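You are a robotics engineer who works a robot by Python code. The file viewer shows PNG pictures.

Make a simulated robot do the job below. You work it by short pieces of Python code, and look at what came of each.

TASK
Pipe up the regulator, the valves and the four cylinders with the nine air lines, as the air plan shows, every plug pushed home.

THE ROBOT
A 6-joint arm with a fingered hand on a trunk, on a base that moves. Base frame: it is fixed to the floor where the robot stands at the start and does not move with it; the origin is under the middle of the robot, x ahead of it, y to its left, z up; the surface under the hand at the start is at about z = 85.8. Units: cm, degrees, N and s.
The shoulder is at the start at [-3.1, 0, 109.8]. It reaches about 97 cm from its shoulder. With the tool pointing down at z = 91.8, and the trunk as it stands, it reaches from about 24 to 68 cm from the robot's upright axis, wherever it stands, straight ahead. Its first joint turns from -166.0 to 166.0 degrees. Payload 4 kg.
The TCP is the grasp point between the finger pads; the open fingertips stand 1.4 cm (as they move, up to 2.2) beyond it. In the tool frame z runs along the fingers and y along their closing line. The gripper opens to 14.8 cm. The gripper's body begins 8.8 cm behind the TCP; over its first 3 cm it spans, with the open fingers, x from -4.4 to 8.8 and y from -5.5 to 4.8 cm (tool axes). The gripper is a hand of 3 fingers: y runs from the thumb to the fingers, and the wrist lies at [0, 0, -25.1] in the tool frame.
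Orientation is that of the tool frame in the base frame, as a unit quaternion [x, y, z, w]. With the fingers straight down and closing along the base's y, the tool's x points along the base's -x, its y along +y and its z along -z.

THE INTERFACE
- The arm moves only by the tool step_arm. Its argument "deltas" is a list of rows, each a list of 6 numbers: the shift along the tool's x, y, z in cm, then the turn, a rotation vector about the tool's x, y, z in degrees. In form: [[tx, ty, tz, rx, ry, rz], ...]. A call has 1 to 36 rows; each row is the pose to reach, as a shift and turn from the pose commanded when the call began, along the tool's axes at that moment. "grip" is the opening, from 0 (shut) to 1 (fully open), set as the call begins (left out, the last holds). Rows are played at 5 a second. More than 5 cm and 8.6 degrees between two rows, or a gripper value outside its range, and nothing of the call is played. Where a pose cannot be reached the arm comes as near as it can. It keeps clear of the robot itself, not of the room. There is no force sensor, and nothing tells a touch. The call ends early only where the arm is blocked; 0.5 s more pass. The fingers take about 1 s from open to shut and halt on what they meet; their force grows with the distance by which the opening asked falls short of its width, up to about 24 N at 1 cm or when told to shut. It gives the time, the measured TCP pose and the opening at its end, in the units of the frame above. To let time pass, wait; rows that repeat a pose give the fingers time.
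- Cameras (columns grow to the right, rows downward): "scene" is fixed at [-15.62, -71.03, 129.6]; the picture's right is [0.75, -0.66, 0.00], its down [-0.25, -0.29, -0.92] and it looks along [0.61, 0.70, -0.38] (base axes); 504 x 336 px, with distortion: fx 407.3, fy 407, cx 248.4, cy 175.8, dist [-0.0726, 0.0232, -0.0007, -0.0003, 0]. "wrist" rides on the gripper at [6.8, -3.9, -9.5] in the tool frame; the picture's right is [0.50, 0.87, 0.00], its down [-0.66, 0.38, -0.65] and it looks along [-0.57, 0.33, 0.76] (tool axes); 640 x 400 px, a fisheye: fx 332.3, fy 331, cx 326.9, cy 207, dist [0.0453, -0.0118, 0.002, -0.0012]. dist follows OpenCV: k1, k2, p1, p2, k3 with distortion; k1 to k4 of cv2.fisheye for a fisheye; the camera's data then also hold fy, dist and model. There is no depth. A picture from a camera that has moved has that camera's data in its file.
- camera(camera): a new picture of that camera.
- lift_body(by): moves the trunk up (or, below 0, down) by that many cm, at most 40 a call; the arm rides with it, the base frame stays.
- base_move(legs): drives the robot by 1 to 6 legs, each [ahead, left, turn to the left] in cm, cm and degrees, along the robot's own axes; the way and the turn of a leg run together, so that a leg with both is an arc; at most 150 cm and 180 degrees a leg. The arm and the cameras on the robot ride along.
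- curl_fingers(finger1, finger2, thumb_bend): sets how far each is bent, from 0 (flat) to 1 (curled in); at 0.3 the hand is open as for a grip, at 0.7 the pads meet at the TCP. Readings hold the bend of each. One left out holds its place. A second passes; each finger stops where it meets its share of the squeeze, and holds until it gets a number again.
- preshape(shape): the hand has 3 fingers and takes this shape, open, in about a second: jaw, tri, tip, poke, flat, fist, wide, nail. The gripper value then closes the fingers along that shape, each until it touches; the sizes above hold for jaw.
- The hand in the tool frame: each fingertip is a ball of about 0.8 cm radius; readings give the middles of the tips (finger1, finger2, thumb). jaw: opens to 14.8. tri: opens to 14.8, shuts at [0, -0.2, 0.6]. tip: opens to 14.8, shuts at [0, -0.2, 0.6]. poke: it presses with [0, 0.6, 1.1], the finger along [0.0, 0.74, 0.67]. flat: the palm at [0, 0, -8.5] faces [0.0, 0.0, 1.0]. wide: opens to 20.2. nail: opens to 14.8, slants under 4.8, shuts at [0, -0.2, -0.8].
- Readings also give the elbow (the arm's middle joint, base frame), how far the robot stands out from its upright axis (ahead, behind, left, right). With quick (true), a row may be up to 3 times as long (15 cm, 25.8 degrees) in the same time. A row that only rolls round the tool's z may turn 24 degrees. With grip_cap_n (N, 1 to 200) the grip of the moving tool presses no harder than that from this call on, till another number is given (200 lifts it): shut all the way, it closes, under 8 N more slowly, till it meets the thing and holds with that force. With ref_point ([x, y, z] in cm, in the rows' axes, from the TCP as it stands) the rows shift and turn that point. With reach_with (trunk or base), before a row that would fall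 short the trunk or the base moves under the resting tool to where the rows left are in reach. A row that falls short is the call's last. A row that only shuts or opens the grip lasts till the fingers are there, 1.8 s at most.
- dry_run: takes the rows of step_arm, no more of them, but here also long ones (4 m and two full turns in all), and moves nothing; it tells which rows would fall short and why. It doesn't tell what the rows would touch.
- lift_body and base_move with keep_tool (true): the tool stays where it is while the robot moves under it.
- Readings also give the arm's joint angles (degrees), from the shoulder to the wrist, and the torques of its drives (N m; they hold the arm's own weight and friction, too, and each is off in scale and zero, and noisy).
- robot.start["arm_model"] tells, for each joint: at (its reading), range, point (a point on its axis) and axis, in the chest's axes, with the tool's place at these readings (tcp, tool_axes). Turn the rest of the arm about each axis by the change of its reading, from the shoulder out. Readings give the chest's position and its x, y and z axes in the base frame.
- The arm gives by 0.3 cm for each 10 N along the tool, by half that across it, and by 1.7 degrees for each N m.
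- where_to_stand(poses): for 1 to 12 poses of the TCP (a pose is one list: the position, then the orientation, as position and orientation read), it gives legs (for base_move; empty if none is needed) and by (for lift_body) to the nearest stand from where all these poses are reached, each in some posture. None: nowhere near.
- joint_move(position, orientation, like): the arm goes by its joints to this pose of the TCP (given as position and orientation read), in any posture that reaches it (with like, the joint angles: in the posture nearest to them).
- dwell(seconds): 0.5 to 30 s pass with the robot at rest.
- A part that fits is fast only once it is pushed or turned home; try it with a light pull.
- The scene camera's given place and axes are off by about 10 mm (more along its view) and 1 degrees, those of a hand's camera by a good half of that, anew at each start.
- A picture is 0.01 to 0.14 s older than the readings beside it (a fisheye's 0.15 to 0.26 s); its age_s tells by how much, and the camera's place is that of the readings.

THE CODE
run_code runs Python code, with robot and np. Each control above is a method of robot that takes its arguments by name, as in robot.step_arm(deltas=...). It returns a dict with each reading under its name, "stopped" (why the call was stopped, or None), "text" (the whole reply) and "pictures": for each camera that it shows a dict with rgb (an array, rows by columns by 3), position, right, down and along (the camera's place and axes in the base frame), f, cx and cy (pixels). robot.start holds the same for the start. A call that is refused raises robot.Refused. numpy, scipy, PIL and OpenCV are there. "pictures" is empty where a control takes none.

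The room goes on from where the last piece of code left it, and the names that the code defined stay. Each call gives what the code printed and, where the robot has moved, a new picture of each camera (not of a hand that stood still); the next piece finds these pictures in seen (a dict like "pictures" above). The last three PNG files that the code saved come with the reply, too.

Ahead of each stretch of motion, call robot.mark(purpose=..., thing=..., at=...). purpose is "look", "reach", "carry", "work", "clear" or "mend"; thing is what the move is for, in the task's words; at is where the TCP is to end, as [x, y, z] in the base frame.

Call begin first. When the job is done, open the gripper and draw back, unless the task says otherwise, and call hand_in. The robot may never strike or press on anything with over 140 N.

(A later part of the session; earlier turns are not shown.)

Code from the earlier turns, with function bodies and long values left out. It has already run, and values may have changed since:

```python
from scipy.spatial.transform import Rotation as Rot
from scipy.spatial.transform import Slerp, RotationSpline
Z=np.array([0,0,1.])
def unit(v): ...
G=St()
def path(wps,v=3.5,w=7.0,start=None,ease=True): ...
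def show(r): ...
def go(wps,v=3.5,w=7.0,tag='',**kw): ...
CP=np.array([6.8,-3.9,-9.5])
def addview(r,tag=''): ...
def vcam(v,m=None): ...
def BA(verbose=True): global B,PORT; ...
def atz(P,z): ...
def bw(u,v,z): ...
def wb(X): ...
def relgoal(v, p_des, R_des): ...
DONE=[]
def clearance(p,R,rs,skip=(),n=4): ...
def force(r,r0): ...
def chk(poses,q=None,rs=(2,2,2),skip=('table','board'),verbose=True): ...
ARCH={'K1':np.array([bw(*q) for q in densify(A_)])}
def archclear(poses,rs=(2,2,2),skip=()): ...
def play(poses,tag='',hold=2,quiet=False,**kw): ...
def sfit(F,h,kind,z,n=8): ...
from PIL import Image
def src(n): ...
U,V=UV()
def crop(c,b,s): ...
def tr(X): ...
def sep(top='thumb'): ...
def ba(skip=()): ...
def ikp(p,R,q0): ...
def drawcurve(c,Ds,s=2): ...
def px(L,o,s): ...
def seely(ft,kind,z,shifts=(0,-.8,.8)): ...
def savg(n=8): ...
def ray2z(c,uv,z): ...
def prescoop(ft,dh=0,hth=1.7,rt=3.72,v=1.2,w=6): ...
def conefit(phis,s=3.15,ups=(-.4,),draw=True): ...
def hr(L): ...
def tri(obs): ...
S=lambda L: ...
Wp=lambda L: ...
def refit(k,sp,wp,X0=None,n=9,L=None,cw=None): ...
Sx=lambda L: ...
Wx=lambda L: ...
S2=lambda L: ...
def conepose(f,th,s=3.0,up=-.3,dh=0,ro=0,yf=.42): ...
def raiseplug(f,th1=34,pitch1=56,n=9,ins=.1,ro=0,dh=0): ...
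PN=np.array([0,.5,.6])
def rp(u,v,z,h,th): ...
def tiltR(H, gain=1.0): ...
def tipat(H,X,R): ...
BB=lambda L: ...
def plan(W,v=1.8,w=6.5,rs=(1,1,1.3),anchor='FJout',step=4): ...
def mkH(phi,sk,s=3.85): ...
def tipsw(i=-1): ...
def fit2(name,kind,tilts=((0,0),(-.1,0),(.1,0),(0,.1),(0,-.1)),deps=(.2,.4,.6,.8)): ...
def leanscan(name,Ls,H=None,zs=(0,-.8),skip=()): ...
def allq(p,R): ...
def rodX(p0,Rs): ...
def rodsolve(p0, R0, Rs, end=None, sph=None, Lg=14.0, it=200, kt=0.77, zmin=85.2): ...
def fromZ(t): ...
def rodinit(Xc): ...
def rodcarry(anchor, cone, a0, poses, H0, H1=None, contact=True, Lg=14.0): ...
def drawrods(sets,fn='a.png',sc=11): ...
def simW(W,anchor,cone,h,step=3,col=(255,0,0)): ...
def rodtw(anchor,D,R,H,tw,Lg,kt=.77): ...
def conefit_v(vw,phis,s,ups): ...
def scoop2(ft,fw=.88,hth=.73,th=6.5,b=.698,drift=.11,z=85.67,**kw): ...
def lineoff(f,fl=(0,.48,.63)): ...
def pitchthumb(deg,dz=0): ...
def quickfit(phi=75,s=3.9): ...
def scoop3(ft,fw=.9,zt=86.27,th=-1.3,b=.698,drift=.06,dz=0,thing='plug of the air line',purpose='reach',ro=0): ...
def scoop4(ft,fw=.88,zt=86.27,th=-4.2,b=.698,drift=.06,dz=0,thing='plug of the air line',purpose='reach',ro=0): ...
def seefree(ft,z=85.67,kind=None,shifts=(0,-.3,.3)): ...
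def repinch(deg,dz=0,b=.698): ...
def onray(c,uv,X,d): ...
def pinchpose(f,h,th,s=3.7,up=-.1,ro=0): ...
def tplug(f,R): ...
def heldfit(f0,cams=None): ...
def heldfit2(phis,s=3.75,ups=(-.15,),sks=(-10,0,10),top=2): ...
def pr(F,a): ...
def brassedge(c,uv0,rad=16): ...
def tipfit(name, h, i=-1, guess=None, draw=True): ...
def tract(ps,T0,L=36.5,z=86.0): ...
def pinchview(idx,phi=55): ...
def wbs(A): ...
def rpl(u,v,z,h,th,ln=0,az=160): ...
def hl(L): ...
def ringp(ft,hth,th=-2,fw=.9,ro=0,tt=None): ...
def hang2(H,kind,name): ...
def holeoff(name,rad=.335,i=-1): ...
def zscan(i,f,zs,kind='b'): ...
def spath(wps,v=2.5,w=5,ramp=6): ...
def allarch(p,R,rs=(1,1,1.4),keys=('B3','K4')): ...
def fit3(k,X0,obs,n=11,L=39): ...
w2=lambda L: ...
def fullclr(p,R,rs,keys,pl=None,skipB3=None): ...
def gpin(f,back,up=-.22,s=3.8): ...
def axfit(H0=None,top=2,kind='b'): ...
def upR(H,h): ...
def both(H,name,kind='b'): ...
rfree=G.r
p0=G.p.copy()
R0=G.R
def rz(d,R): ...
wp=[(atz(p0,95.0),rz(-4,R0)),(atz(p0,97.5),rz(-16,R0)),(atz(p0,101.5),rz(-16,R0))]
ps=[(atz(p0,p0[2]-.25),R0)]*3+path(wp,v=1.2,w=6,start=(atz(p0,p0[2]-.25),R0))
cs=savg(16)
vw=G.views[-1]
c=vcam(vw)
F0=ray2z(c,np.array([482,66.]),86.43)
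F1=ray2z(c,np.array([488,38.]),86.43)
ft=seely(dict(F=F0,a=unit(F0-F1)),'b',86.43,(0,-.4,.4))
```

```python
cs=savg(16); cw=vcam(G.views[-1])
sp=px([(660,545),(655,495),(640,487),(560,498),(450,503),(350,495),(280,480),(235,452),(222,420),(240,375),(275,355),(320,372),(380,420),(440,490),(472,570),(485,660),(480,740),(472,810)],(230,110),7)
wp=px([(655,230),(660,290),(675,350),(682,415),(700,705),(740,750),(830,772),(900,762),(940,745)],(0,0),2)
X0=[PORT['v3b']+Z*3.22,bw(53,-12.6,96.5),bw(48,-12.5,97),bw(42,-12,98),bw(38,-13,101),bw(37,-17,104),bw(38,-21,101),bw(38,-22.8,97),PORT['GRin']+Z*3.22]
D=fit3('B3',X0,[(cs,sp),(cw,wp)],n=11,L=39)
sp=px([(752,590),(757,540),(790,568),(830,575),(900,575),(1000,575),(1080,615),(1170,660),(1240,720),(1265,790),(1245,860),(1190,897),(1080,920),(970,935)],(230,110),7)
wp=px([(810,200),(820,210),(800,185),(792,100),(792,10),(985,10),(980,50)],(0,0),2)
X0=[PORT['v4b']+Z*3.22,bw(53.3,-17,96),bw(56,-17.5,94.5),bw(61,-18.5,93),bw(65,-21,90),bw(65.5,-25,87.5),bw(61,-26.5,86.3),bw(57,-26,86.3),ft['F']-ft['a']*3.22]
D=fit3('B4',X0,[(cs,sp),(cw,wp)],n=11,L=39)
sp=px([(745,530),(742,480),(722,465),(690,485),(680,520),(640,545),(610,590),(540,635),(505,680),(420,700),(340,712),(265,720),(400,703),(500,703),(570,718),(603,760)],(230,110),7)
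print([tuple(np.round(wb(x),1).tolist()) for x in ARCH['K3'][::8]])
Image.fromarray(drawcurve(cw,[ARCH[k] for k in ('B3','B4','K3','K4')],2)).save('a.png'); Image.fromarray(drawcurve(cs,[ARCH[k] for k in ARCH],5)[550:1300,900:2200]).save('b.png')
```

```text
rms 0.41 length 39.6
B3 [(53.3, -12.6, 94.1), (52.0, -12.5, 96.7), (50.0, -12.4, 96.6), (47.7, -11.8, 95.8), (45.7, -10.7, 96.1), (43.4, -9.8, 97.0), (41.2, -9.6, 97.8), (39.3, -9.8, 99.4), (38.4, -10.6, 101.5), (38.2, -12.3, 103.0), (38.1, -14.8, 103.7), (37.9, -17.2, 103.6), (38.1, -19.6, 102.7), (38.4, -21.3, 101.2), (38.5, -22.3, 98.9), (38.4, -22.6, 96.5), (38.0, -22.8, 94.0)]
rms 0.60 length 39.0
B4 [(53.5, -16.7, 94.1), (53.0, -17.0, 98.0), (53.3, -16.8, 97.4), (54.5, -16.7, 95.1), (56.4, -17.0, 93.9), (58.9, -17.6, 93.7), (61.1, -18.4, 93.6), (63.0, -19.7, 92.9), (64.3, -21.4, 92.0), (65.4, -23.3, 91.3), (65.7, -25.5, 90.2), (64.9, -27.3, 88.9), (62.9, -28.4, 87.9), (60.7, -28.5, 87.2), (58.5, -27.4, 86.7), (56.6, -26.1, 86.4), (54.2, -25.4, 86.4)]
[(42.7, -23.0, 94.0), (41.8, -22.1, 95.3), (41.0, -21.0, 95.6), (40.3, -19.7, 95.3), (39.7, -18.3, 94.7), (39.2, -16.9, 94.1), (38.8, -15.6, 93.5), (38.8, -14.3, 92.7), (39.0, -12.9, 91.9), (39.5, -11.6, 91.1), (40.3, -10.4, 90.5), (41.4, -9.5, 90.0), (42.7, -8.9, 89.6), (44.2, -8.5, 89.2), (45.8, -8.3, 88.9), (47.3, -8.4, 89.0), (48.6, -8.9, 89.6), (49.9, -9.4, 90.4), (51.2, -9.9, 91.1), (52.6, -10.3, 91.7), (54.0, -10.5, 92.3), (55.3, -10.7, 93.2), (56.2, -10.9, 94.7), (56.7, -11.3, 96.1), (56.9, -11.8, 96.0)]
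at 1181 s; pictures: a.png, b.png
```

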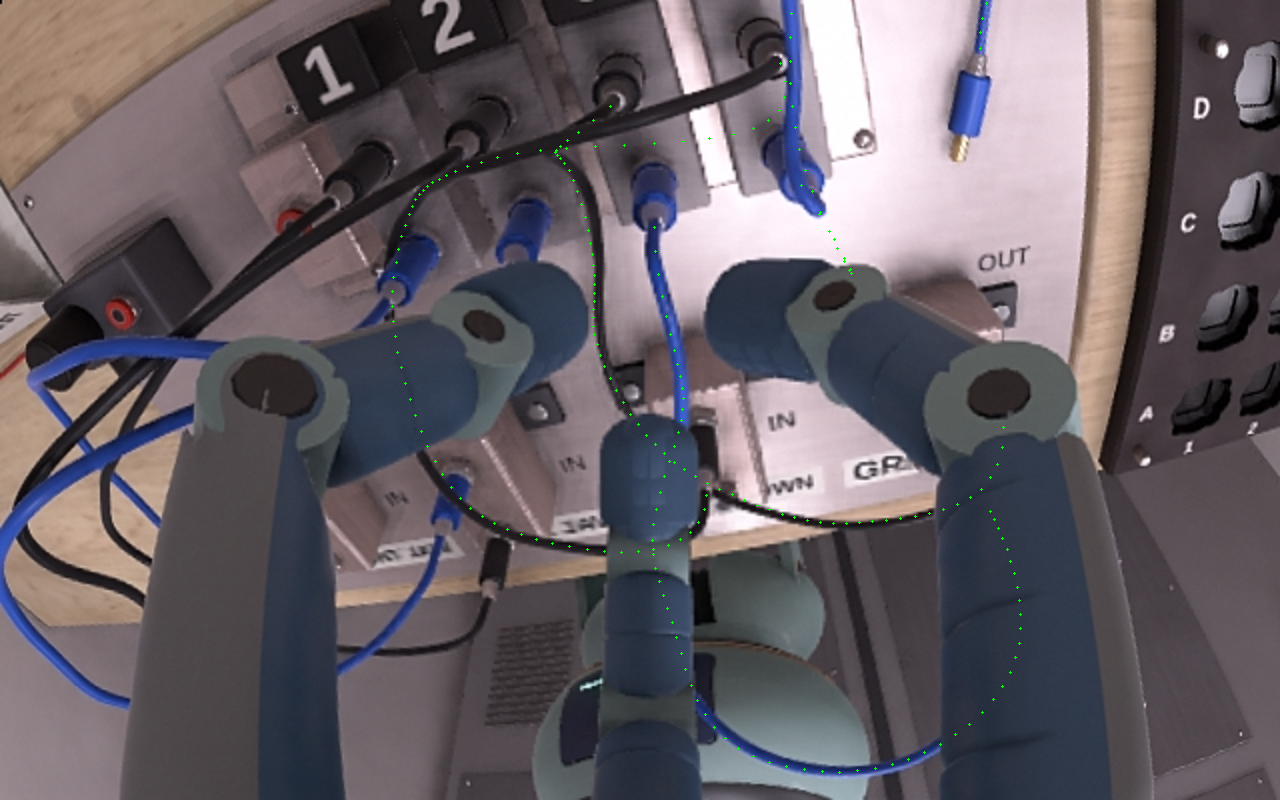

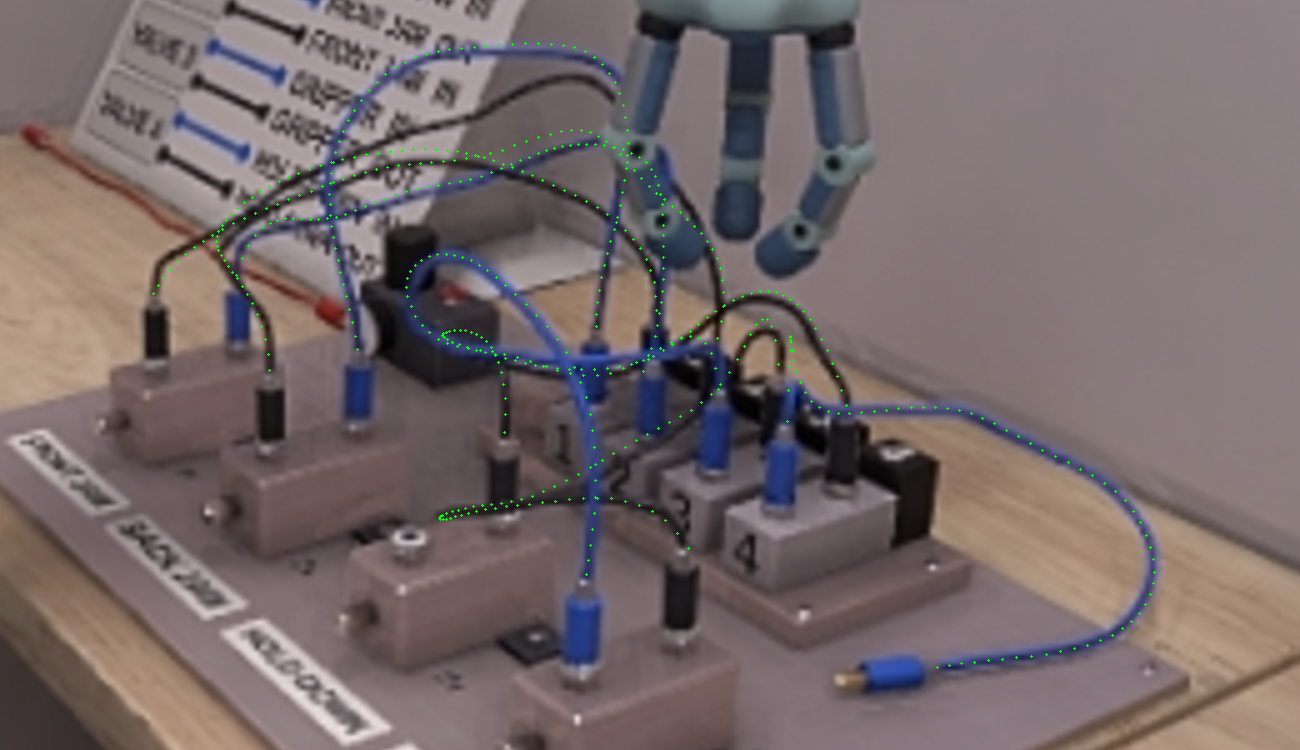

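```python
tt=[0,-4.3,.58]
ARCH['B4']=np.array([x if x[2]<96 else atz(x,96.) for x in ARCH['B4']])
q0=np.array(G.r['joint angles'])
for ro in (-8,-4,0,4,8):
    p,R=ringp(ft,.6,th=-1.6,fw=1.02,ro=ro,tt=tt)
    B4a=ARCH['B4']; ARCH['B4x']=B4a[:int(len(B4a)*.75)]
    print(ro,wb(p),'cam',wb(p+R.apply(CP)),fullclr(p,R,(1.6,1.6,4.3),('B4x','K4','K3','B3')),clearance(p,R,(1.6,1.6,4.3),skip=('board','table'),n=3))
print(np.round(ikp(p,R,q0)))
```

```text
-8 [ 54.22 -25.49  87.7 ] cam [ 51.9  -19.05  97.95] ({}, (0.29, 'f2.2', 'board'), None) [(2.71, 'f1.1', 'base'), (2.99, 'cam', 'P_v4b'), (3.74, 'th.1', 'GR')]
-4 [ 54.24 -25.44  87.71] cam [ 52.13 -18.34  97.55] ({}, (0.34, 'th.2', 'board'), None) [(2.35, 'cam', 'P_v4b'), (2.52, 'f1.1', 'base'), (3.45, 'f1.0', 'sol4')]
0 [ 54.25 -25.39  87.71] cam [ 52.34 -17.65  97.1 ] ({'B4x:cam': -0.2}, (0.34, 'th.2', 'board'), None) [(1.77, 'cam', 'P_v4b'), (2.33, 'f1.1', 'base'), (3.07, 'f1.0', 'sol4')]
4 [ 54.27 -25.35  87.71] cam [ 52.55 -17.    96.6 ] ({'B4x:cam': -0.7}, (0.34, 'th.2', 'board'), None) [(1.2, 'cam', 'P_v4b'), (2.15, 'f1.1', 'base'), (2.71, 'f1.0', 'sol4')]
8 [ 54.28 -25.3   87.7 ] cam [ 52.75 -16.38  96.05] ({'B4x:cam': -0.8}, (0.29, 'f1.2', 'board'), None) [(0.69, 'cam', 'P_v4b'), (1.82, 'cam', 'P_v3b'), (2.0, 'f1.1', 'base')]
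[31. 52.  0. 81. -9. 42.  3.  0.]
at 1181 s; pictures: none, as the robot has not moved
```

```python
pH,RH=ringp(ft,3.2,th=-1.6,fw=1.02,ro=-3,tt=tt)
sl=Slerp([0,1],Rot.concatenate([G.R,RH]))
wp=[(bw(53.6,-17.5,102.2),sl(.25)),(bw(54.1,-23.5,100),sl(.65)),(pH+Z*3.5,sl(.97)),(pH,RH)]
ps=path(wp,v=2.5,w=8); chk(ps); del ARCH['B4x']; print(archclear(ps)[:4])
assert archclear(ps)[0][0]>.2
robot.mark(purpose='reach',thing='free plug of the fourth blue air line',at=pH.tolist())
play(ps,tag='hover',hold=1,quiet=True)
r=robot.curl_fingers(finger1=.66,finger2=.66,thumb_bend=.513); G.r=r; addview(r,'hover'); show(r)
ft=seely(ft,'b',86.43,(0,-.4,.4)); zscan(-1,ft,(86.3,86.43,86.6,86.8))
```

```text
rows 17 end q [ 36.  50.   0.  80.   8.  46. -14.] min margin [128.  68.  99.  58. 156.  61.  56.] min q6 46 max step 9 err 0.02 clear ((3.87, 'f1.2', 'base'), 16)
[(2.7, 'cam', 'B4', 16), (3.0, 'th.2', 'K4', 0), (3.2, 'f2.2', 'B3', 0), (4.1, 'th.2', 'K3', 0)]
t 1186.1 pos [49.22, -33.83, 90.2] err [-0.05  0.25 -0.11] rot err [-0.16  0.12 -0.46] gap 3.77 stopped None
  tips [[1.45, 0.86, 0.62], [-1.3, 0.82, 0.58], [-0.02, -4.31, 0.6]] bend [0.66, 0.66, 0.51] 
  q [35.3, 49.3, 0.0, 80.5, 7.7, 45.9, -12.9] tau [0.98, -23.62, -0.06, -6.27, -0.01, 0.02, 0.06]
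lying [ 51.14 -24.37  86.43] heading 162.5 phi 91.6 skew -0.6 | along -3.92 up 3.15 side -0.35 n [55] rms 0.27
86.3 [56] 0.484 [ 51.14 -24.43  86.3 ] phi 91.5 skew -0.9 | along -3.90 up 3.26 side -0.40 n [56] rms 0.48
86.43 [56] 0.342 [ 51.14 -24.37  86.43] phi 91.5 skew -1.0 | along -3.93 up 3.14 side -0.33 n [56] rms 0.34
86.6 [55] 0.498 [ 51.13 -24.29  86.6 ] phi 91.5 skew -1.0 | along -3.95 up 2.97 side -0.24 n [55] rms 0.50
86.8 [49] 0.672 [ 51.11 -24.19  86.8 ] phi 91.5 skew -1.3 | along -4.00 up 2.78 side -0.12 n [49] rms 0.67
at 1186 s; pictures: scene, wrist, a.png
```

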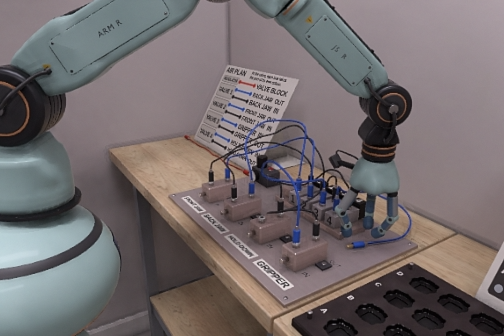

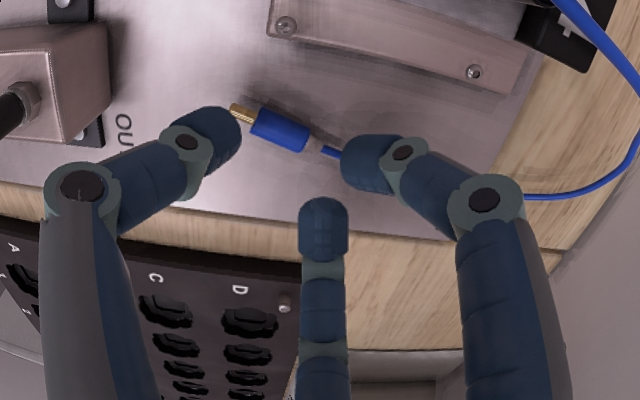

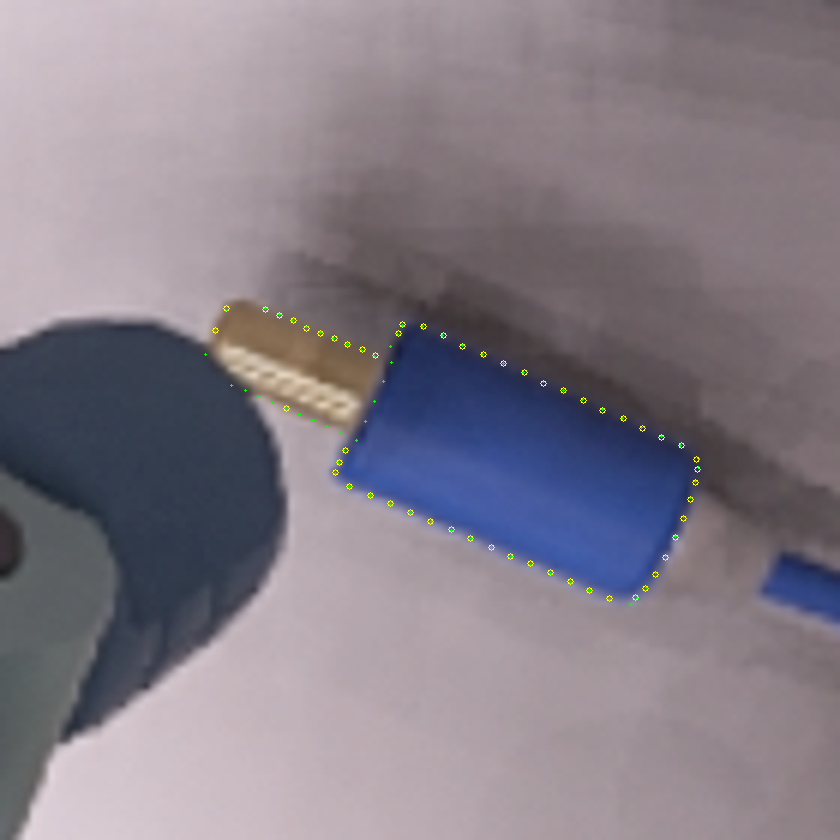

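```python
g=relgoal(G.views[-1],*ringp(ft,1.6,th=-1.6,fw=1.02,ro=-3,tt=tt))
go([g],v=.8,w=4,tag='low',quiet=True); ft=seely(ft,'b',86.43,(0,-.3,.3)); zscan(-1,ft,(86.33,86.43,86.53)); print(np.round(tipsw()[:,2],2))
```

```text
lying [ 51.26 -24.47  86.43] heading 162.6 phi 91.7 skew 0.4 | along -4.09 up 1.93 side -0.13 n [55] rms 0.38
86.33 [54] 0.452 [ 51.26 -24.52  86.33] phi 91.6 skew 0.3 | along -4.07 up 2.02 side -0.18 n [54] rms 0.45
86.43 [55] 0.404 [ 51.26 -24.47  86.43] phi 91.6 skew 0.3 | along -4.09 up 1.92 side -0.12 n [55] rms 0.40
86.53 [56] 0.499 [ 51.26 -24.42  86.53] phi 91.5 skew 0.2 | along -4.11 up 1.82 side -0.06 n [56] rms 0.50
[88.41 88.29 88.21]
at 1187 s; pictures: scene, wrist, a.png
```

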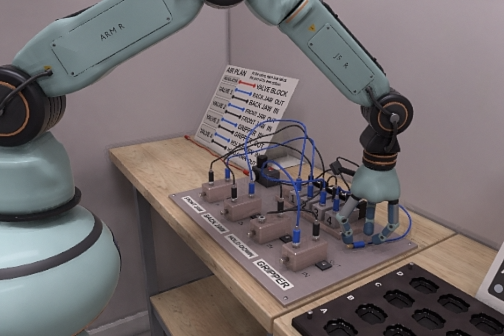

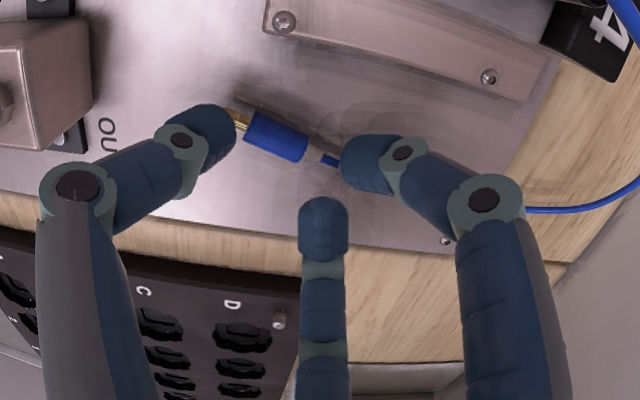

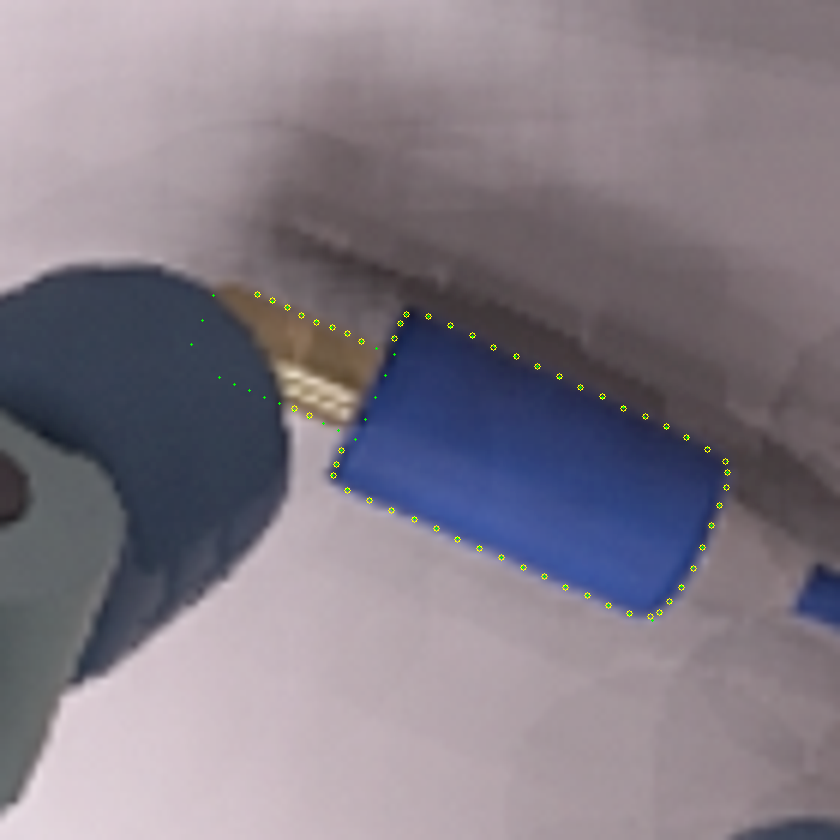

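```python
G.views[-1]['tips'][2]=[0,-4.3,.58]
Hs=scoop4(ft,fw=1.02,th=-1.6,b=.70,dz=.75,ro=-3,thing='free plug of the fourth blue air line'); Image.open('a.png').save('b.png'); pinchview([472,-1],phi=78)
```

```text
t 1189.8 pos [49.11, -33.95, 87.74] err [-0.27  0.27  0.06] rot err [-0.26  0.1  -0.2 ] gap 3.37 stopped None
  tips [[0.94, 0.38, 0.77], [-0.96, 0.55, 0.75], [0.02, -4.4, 0.31]] bend [0.68, 0.69, 0.48] 
  q [35.4, 51.8, 0.0, 80.4, 8.0, 43.1, -13.9] tau [1.27, -24.39, 0.15, -5.26, 0.07, -0.13, 0.01]
sep 1.91 [86.98 86.92 87.25]
phi 76.9 skew 2.4 | along -3.65 up -0.44 side 0.03 n [59] rms 0.45 axis pt [ 0.05 -0.27  0.48]
at 1190 s; pictures: scene, wrist, b.png, a.png
```

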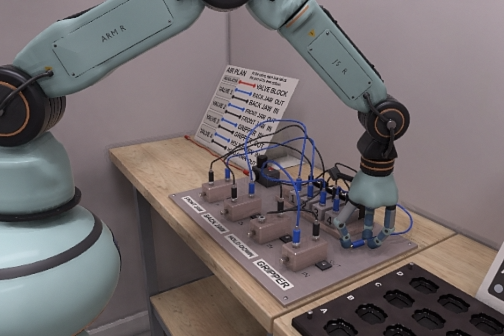

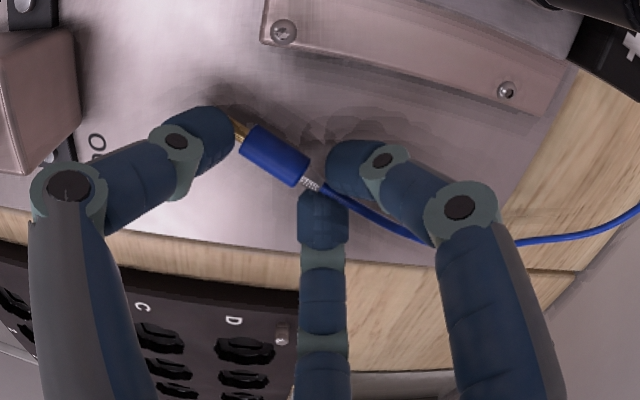

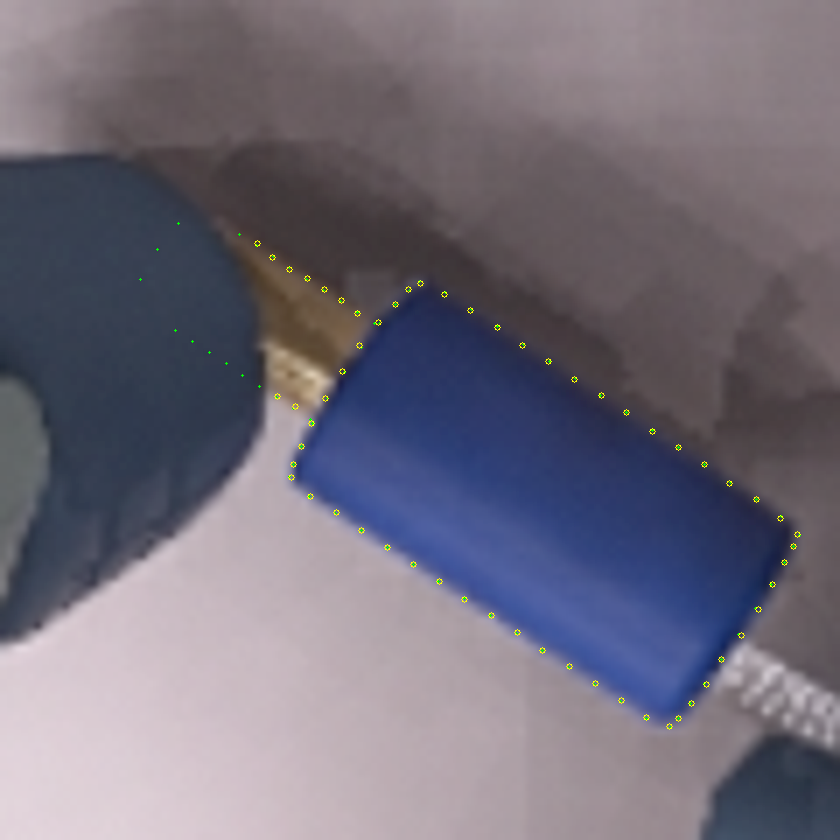

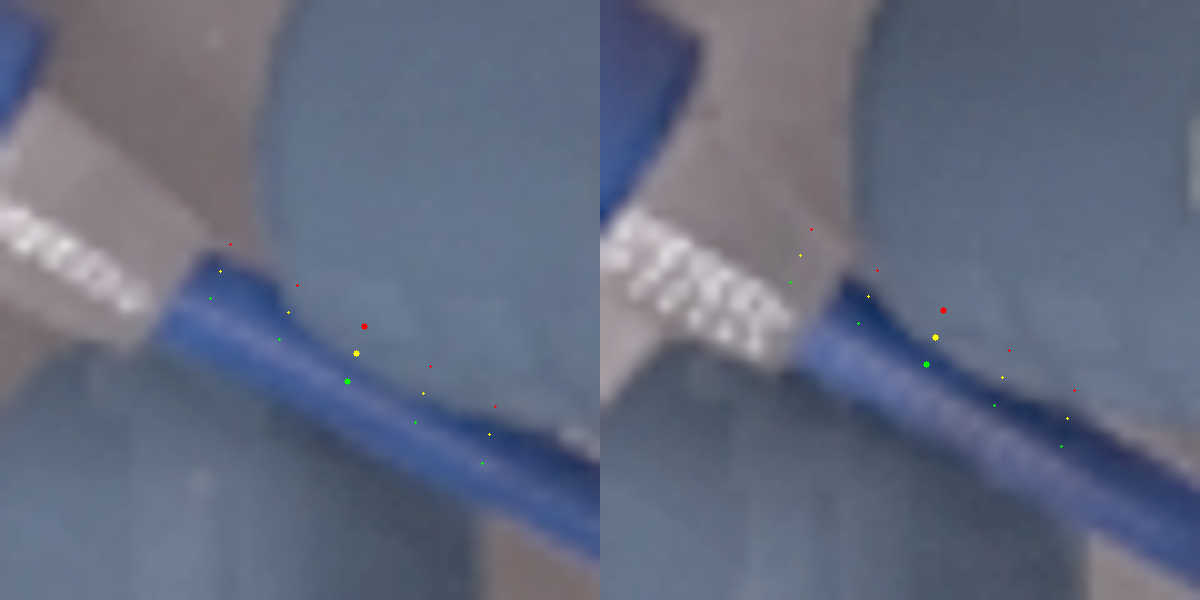

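```python
pL=G.p+Z*4.5
robot.mark(purpose='carry',thing='free plug of the fourth blue air line',at=pL.tolist())
go([(pL,G.R)],v=1.0,tag='lift',quiet=True,hold=1); print('sep',sep()); Hl=heldfit2((60,70,80))
Image.open('a.png').save('b.png'); pinchview([472,-1],phi=75)
```

```text
sep 1.85
phi 69.0 skew 3.8 | along -3.58 up -0.46 side 0.04 n [55] rms 0.31
phi 69.8 skew 4.3 | along -3.58 up -0.47 side 0.05 n [55] rms 0.34
at 1192 s; pictures: scene, wrist, b.png, a.png
```

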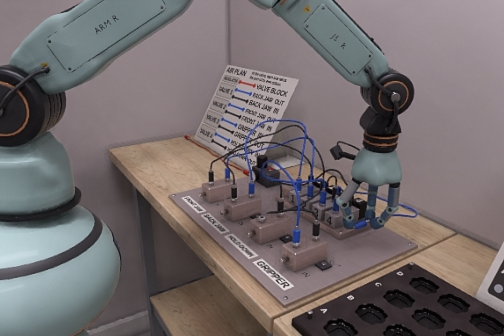

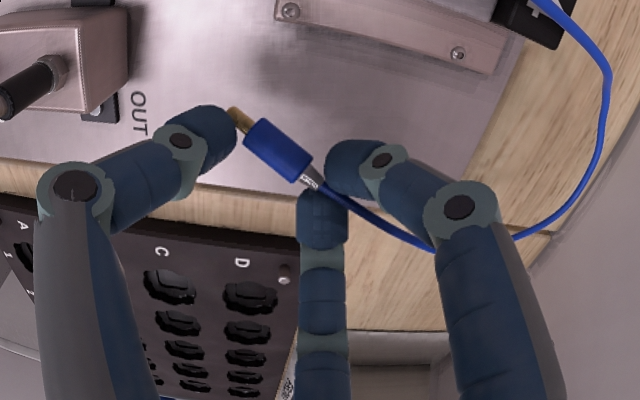

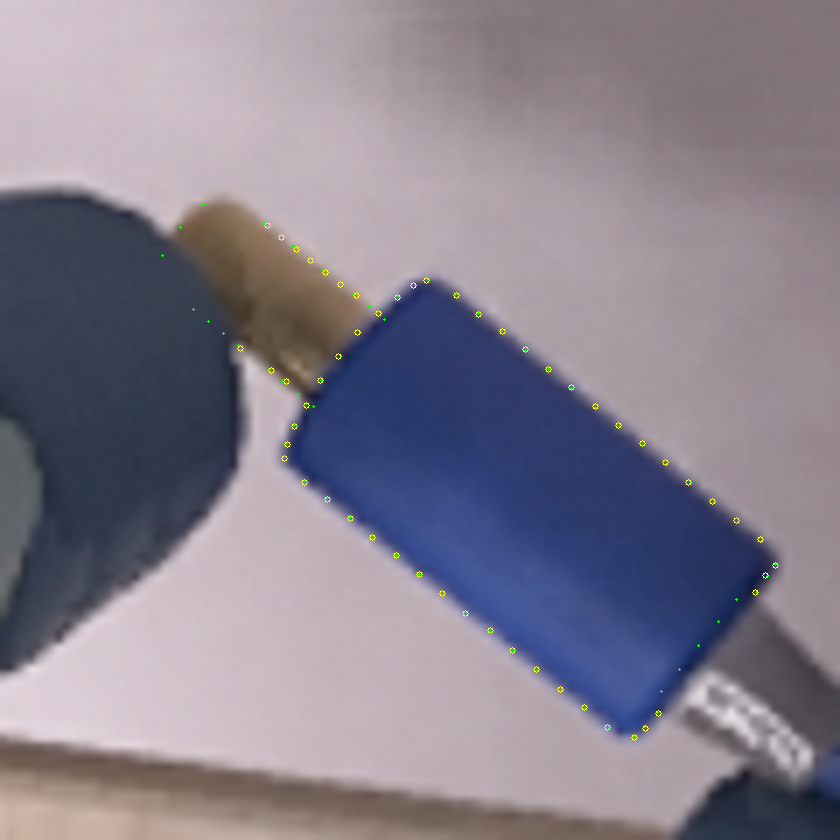

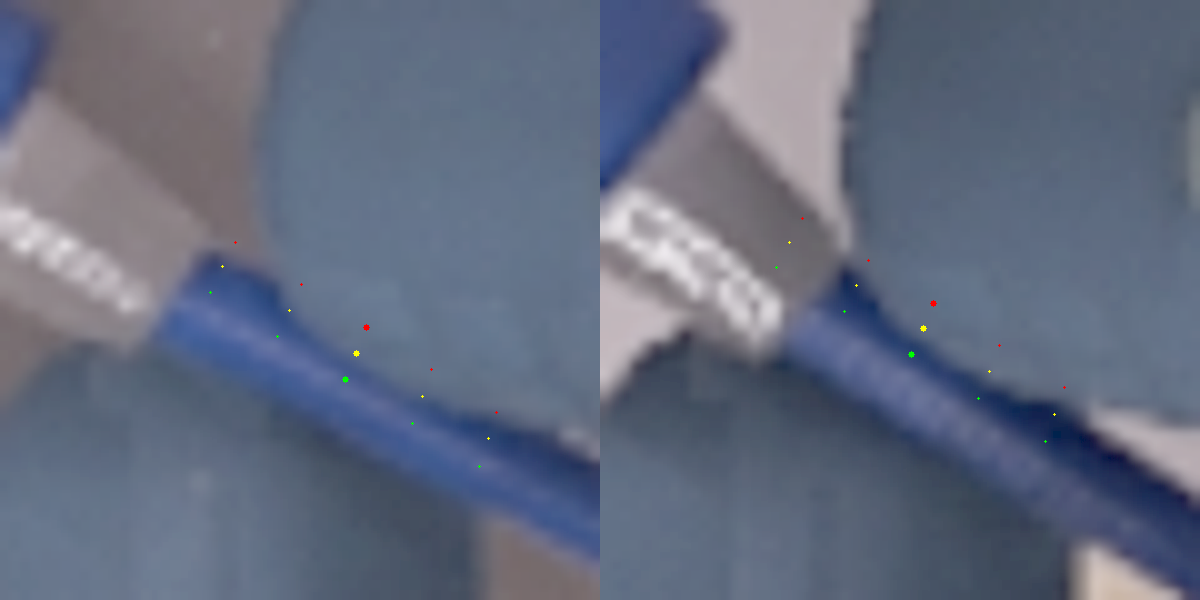

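```python
robot.curl_fingers(finger1=.703,finger2=.703,thumb_bend=.635); r=robot.curl_fingers(thumb_bend=.668); G.r=r; addview(r,'thumb'); show(r); print('sep',sep())
Hh=heldfit2((42,50,58)); Image.open('a.png').save('b.png'); pinchview([453,-1])
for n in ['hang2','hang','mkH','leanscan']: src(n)
print(PN)
```

```text
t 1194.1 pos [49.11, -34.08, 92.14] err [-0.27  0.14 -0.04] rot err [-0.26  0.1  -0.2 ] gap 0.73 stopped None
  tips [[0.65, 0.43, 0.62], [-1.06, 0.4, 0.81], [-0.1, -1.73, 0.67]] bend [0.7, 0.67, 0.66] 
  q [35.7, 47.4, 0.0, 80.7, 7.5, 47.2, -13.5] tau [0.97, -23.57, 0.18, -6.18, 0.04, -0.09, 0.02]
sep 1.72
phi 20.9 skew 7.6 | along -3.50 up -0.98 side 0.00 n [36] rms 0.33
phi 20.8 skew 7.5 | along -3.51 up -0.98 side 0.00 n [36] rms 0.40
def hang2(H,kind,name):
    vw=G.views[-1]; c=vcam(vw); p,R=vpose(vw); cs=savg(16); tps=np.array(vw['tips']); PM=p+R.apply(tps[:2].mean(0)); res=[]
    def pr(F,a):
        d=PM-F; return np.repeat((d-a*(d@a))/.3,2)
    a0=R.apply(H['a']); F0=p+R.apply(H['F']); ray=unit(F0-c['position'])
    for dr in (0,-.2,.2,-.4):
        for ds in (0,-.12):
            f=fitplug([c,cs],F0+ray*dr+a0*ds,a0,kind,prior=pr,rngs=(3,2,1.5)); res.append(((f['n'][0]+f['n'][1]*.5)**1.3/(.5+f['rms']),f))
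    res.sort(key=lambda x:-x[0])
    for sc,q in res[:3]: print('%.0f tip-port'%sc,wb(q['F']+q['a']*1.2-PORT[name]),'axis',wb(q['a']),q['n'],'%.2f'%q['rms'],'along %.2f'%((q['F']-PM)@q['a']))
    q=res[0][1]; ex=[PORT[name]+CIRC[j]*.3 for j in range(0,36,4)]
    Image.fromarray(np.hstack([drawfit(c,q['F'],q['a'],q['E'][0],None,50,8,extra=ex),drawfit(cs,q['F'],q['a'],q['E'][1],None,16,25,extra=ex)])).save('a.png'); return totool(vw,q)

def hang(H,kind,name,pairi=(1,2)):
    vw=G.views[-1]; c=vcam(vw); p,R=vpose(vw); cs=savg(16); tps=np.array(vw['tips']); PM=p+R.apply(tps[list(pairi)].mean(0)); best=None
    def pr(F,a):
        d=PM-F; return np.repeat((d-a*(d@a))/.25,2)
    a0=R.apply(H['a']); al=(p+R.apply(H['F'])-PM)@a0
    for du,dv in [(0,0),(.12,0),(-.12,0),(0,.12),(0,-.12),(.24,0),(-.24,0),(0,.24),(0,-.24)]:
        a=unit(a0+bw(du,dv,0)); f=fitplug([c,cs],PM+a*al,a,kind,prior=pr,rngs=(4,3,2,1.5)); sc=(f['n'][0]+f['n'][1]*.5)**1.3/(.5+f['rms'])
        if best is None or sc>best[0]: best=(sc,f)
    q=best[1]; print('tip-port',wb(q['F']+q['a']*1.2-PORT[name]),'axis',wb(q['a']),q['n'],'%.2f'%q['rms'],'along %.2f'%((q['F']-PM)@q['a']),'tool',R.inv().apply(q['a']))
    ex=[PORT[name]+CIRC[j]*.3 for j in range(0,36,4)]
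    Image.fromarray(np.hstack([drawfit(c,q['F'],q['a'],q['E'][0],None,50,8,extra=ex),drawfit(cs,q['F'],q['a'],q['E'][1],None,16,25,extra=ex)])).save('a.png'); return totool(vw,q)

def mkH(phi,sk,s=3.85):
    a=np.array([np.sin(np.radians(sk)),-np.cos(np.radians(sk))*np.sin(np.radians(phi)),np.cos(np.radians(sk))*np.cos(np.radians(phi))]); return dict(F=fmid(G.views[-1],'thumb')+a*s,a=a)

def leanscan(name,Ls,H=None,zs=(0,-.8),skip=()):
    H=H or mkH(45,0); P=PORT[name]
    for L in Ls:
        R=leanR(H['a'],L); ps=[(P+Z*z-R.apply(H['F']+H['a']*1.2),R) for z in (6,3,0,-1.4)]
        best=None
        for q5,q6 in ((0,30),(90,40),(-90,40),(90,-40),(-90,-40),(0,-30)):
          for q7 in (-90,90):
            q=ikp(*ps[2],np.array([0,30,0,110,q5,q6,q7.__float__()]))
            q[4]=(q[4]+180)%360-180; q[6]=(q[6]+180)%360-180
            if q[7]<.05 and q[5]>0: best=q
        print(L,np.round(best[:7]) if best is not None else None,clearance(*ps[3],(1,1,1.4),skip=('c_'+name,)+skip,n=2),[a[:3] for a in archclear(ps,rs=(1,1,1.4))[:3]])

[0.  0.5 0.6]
at 1194 s; pictures: scene, wrist, b.png, a.png
```

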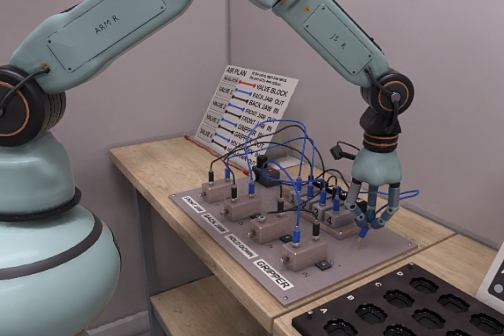

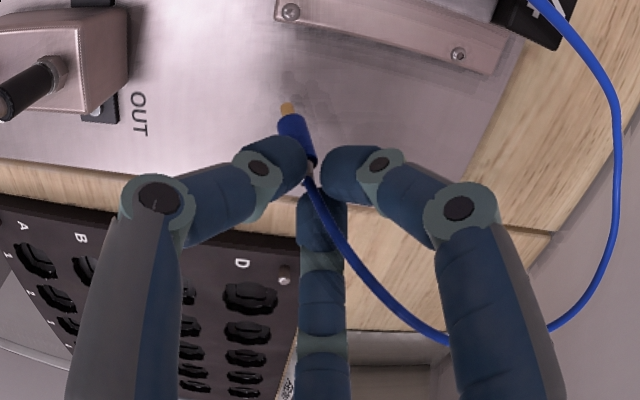

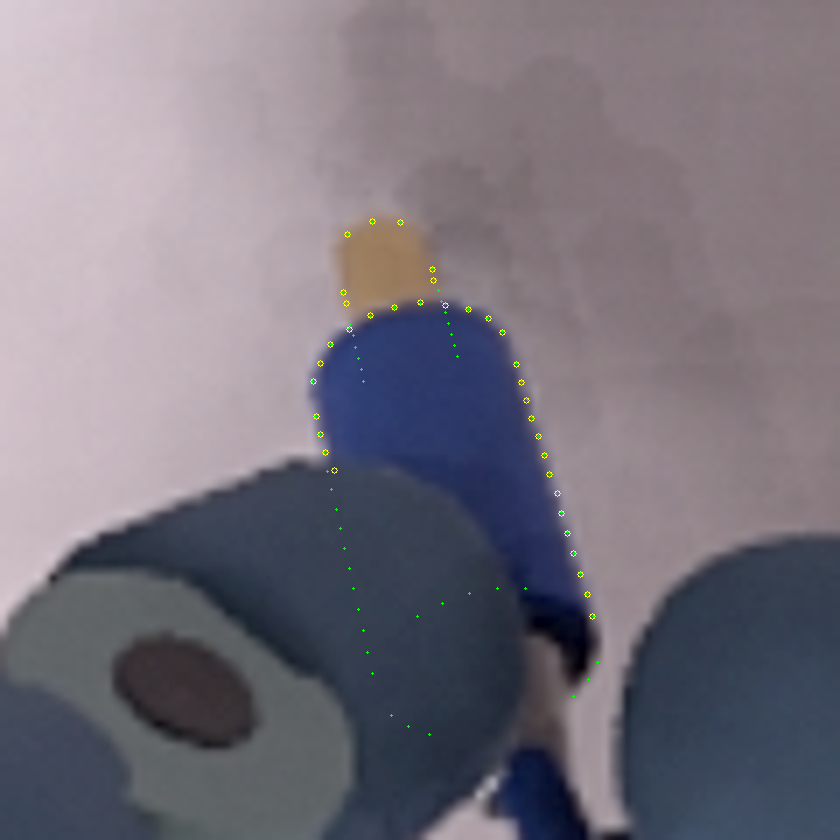

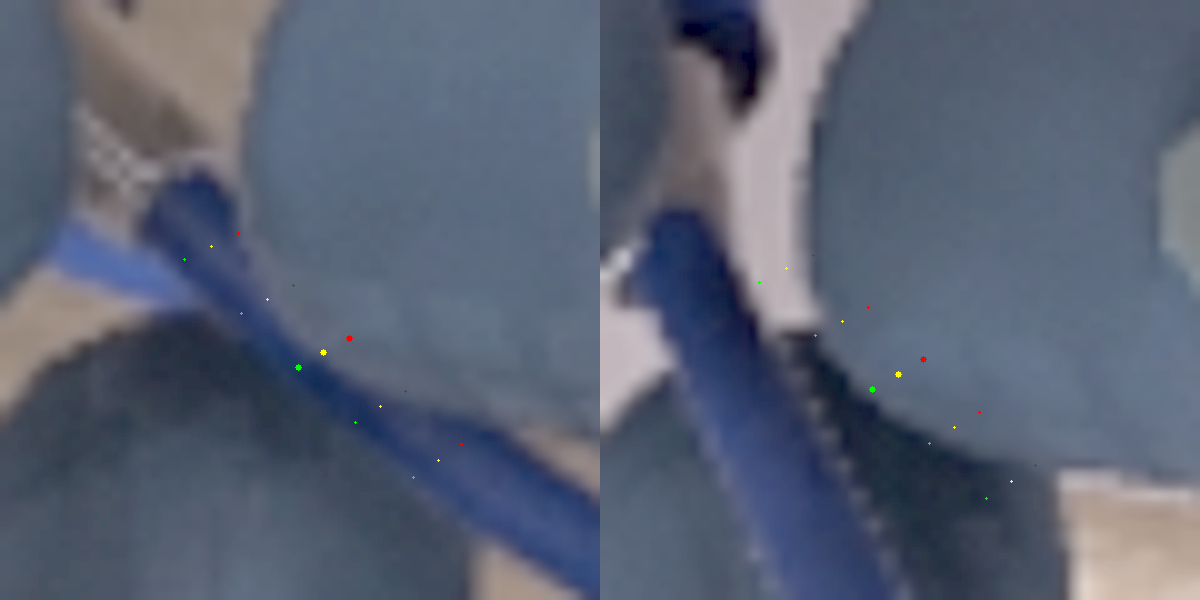

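```python
r=robot.curl_fingers(finger1=.701,finger2=.701,thumb_bend=.70); G.r=r; addview(r,'three'); show(r); print('sep',sep())
Hv=axfit(); Image.fromarray(crop(vcam(G.views[-1]),(250,90,410,250),6)).save('b.png')
```

```text
t 1196.2 pos [49.11, -34.08, 92.14] err [-0.27  0.14 -0.04] rot err [-0.26  0.1  -0.2 ] gap 0.22 stopped None
  tips [[0.65, 0.43, 0.62], [-0.77, 0.26, 0.48], [0.04, -1.22, 0.63]] bend [0.7, 0.7, 0.68] 
  q [35.7, 47.4, 0.0, 80.7, 7.5, 47.2, -13.5] tau [1.28, -23.82, 0.18, -6.21, 0.03, -0.05, 0.07]
sep 1.44
[ 0.31 -0.73  3.91] [ 0.11 -0.01  0.99] [33] 1.57 world a [ 0.07  0.14 -0.99] tip [ 53.85 -24.66  87.04]
[-0.89 -0.33  6.34] [-0.15 -0.05  0.99] [19] 0.58 world a [-0.05 -0.09 -0.99] tip [ 53.85 -26.13  84.57]
at 1197 s; pictures: scene, wrist, a.png, b.png
```

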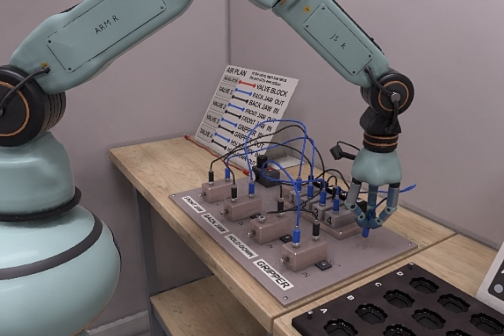

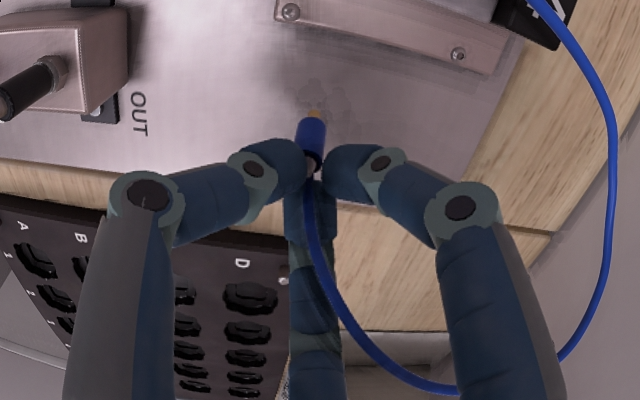

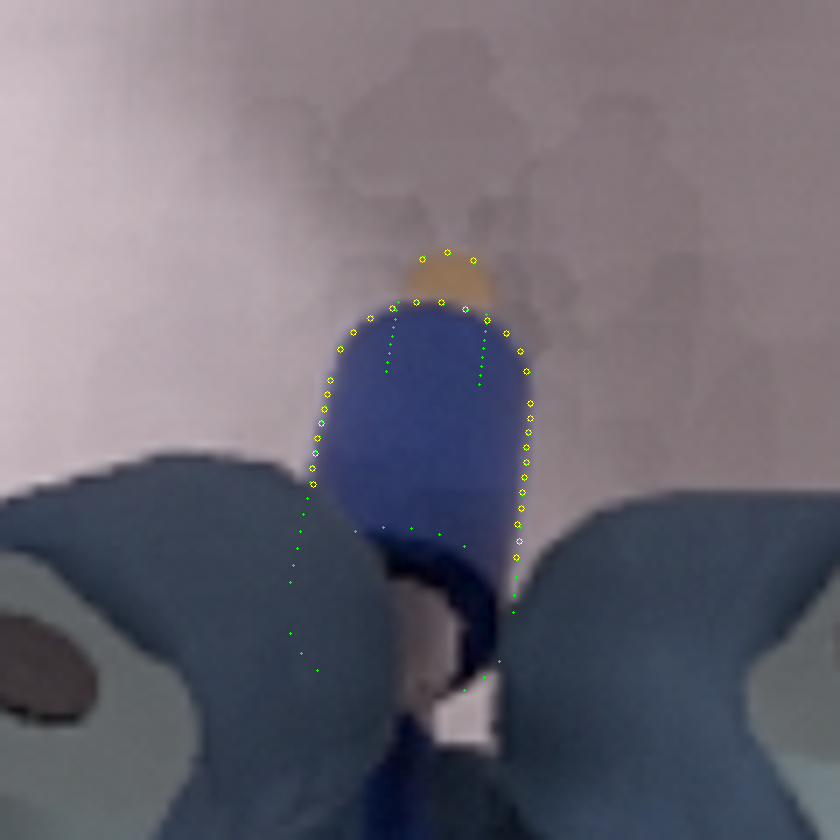

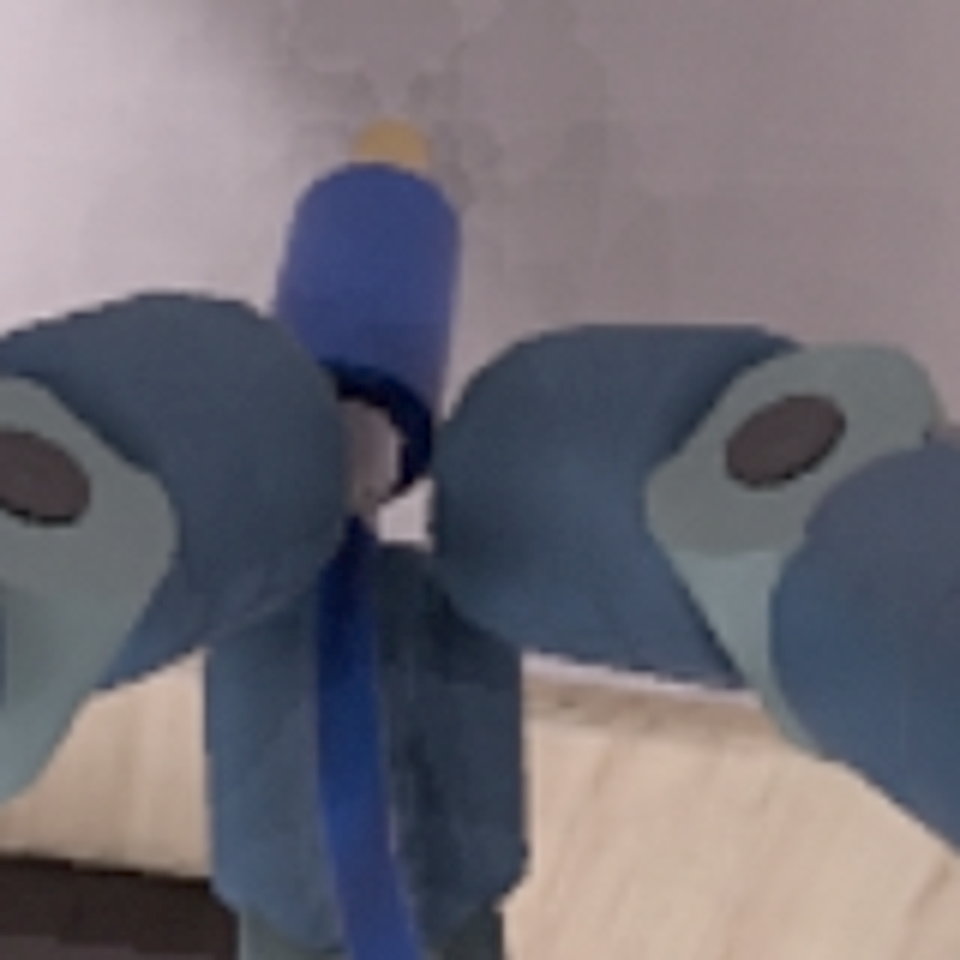

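```python
H=both(Hv,'HDin'); print(H)
Image.fromarray(np.hstack([crop(vcam(G.views[i]),(270,110,390,230),6) for i in (len(G.views)-1, [j for j,v in enumerate(G.views) if v['tag']=='over v3b'][-1])])).save('b.png')
```

```text
F [ 15.78 -13.26  -2.58] a [ 0.1   0.14 -0.98] [34, 0] 0.32 tip [ 15.9  -13.09  -3.76] cone top tool [-0.07 -0.78  0.72]
{'F': array([ 0.32, -0.72,  3.92]), 'a': array([0.12, 0.02, 0.99])}
at 1198 s; pictures: a.png, b.png
```

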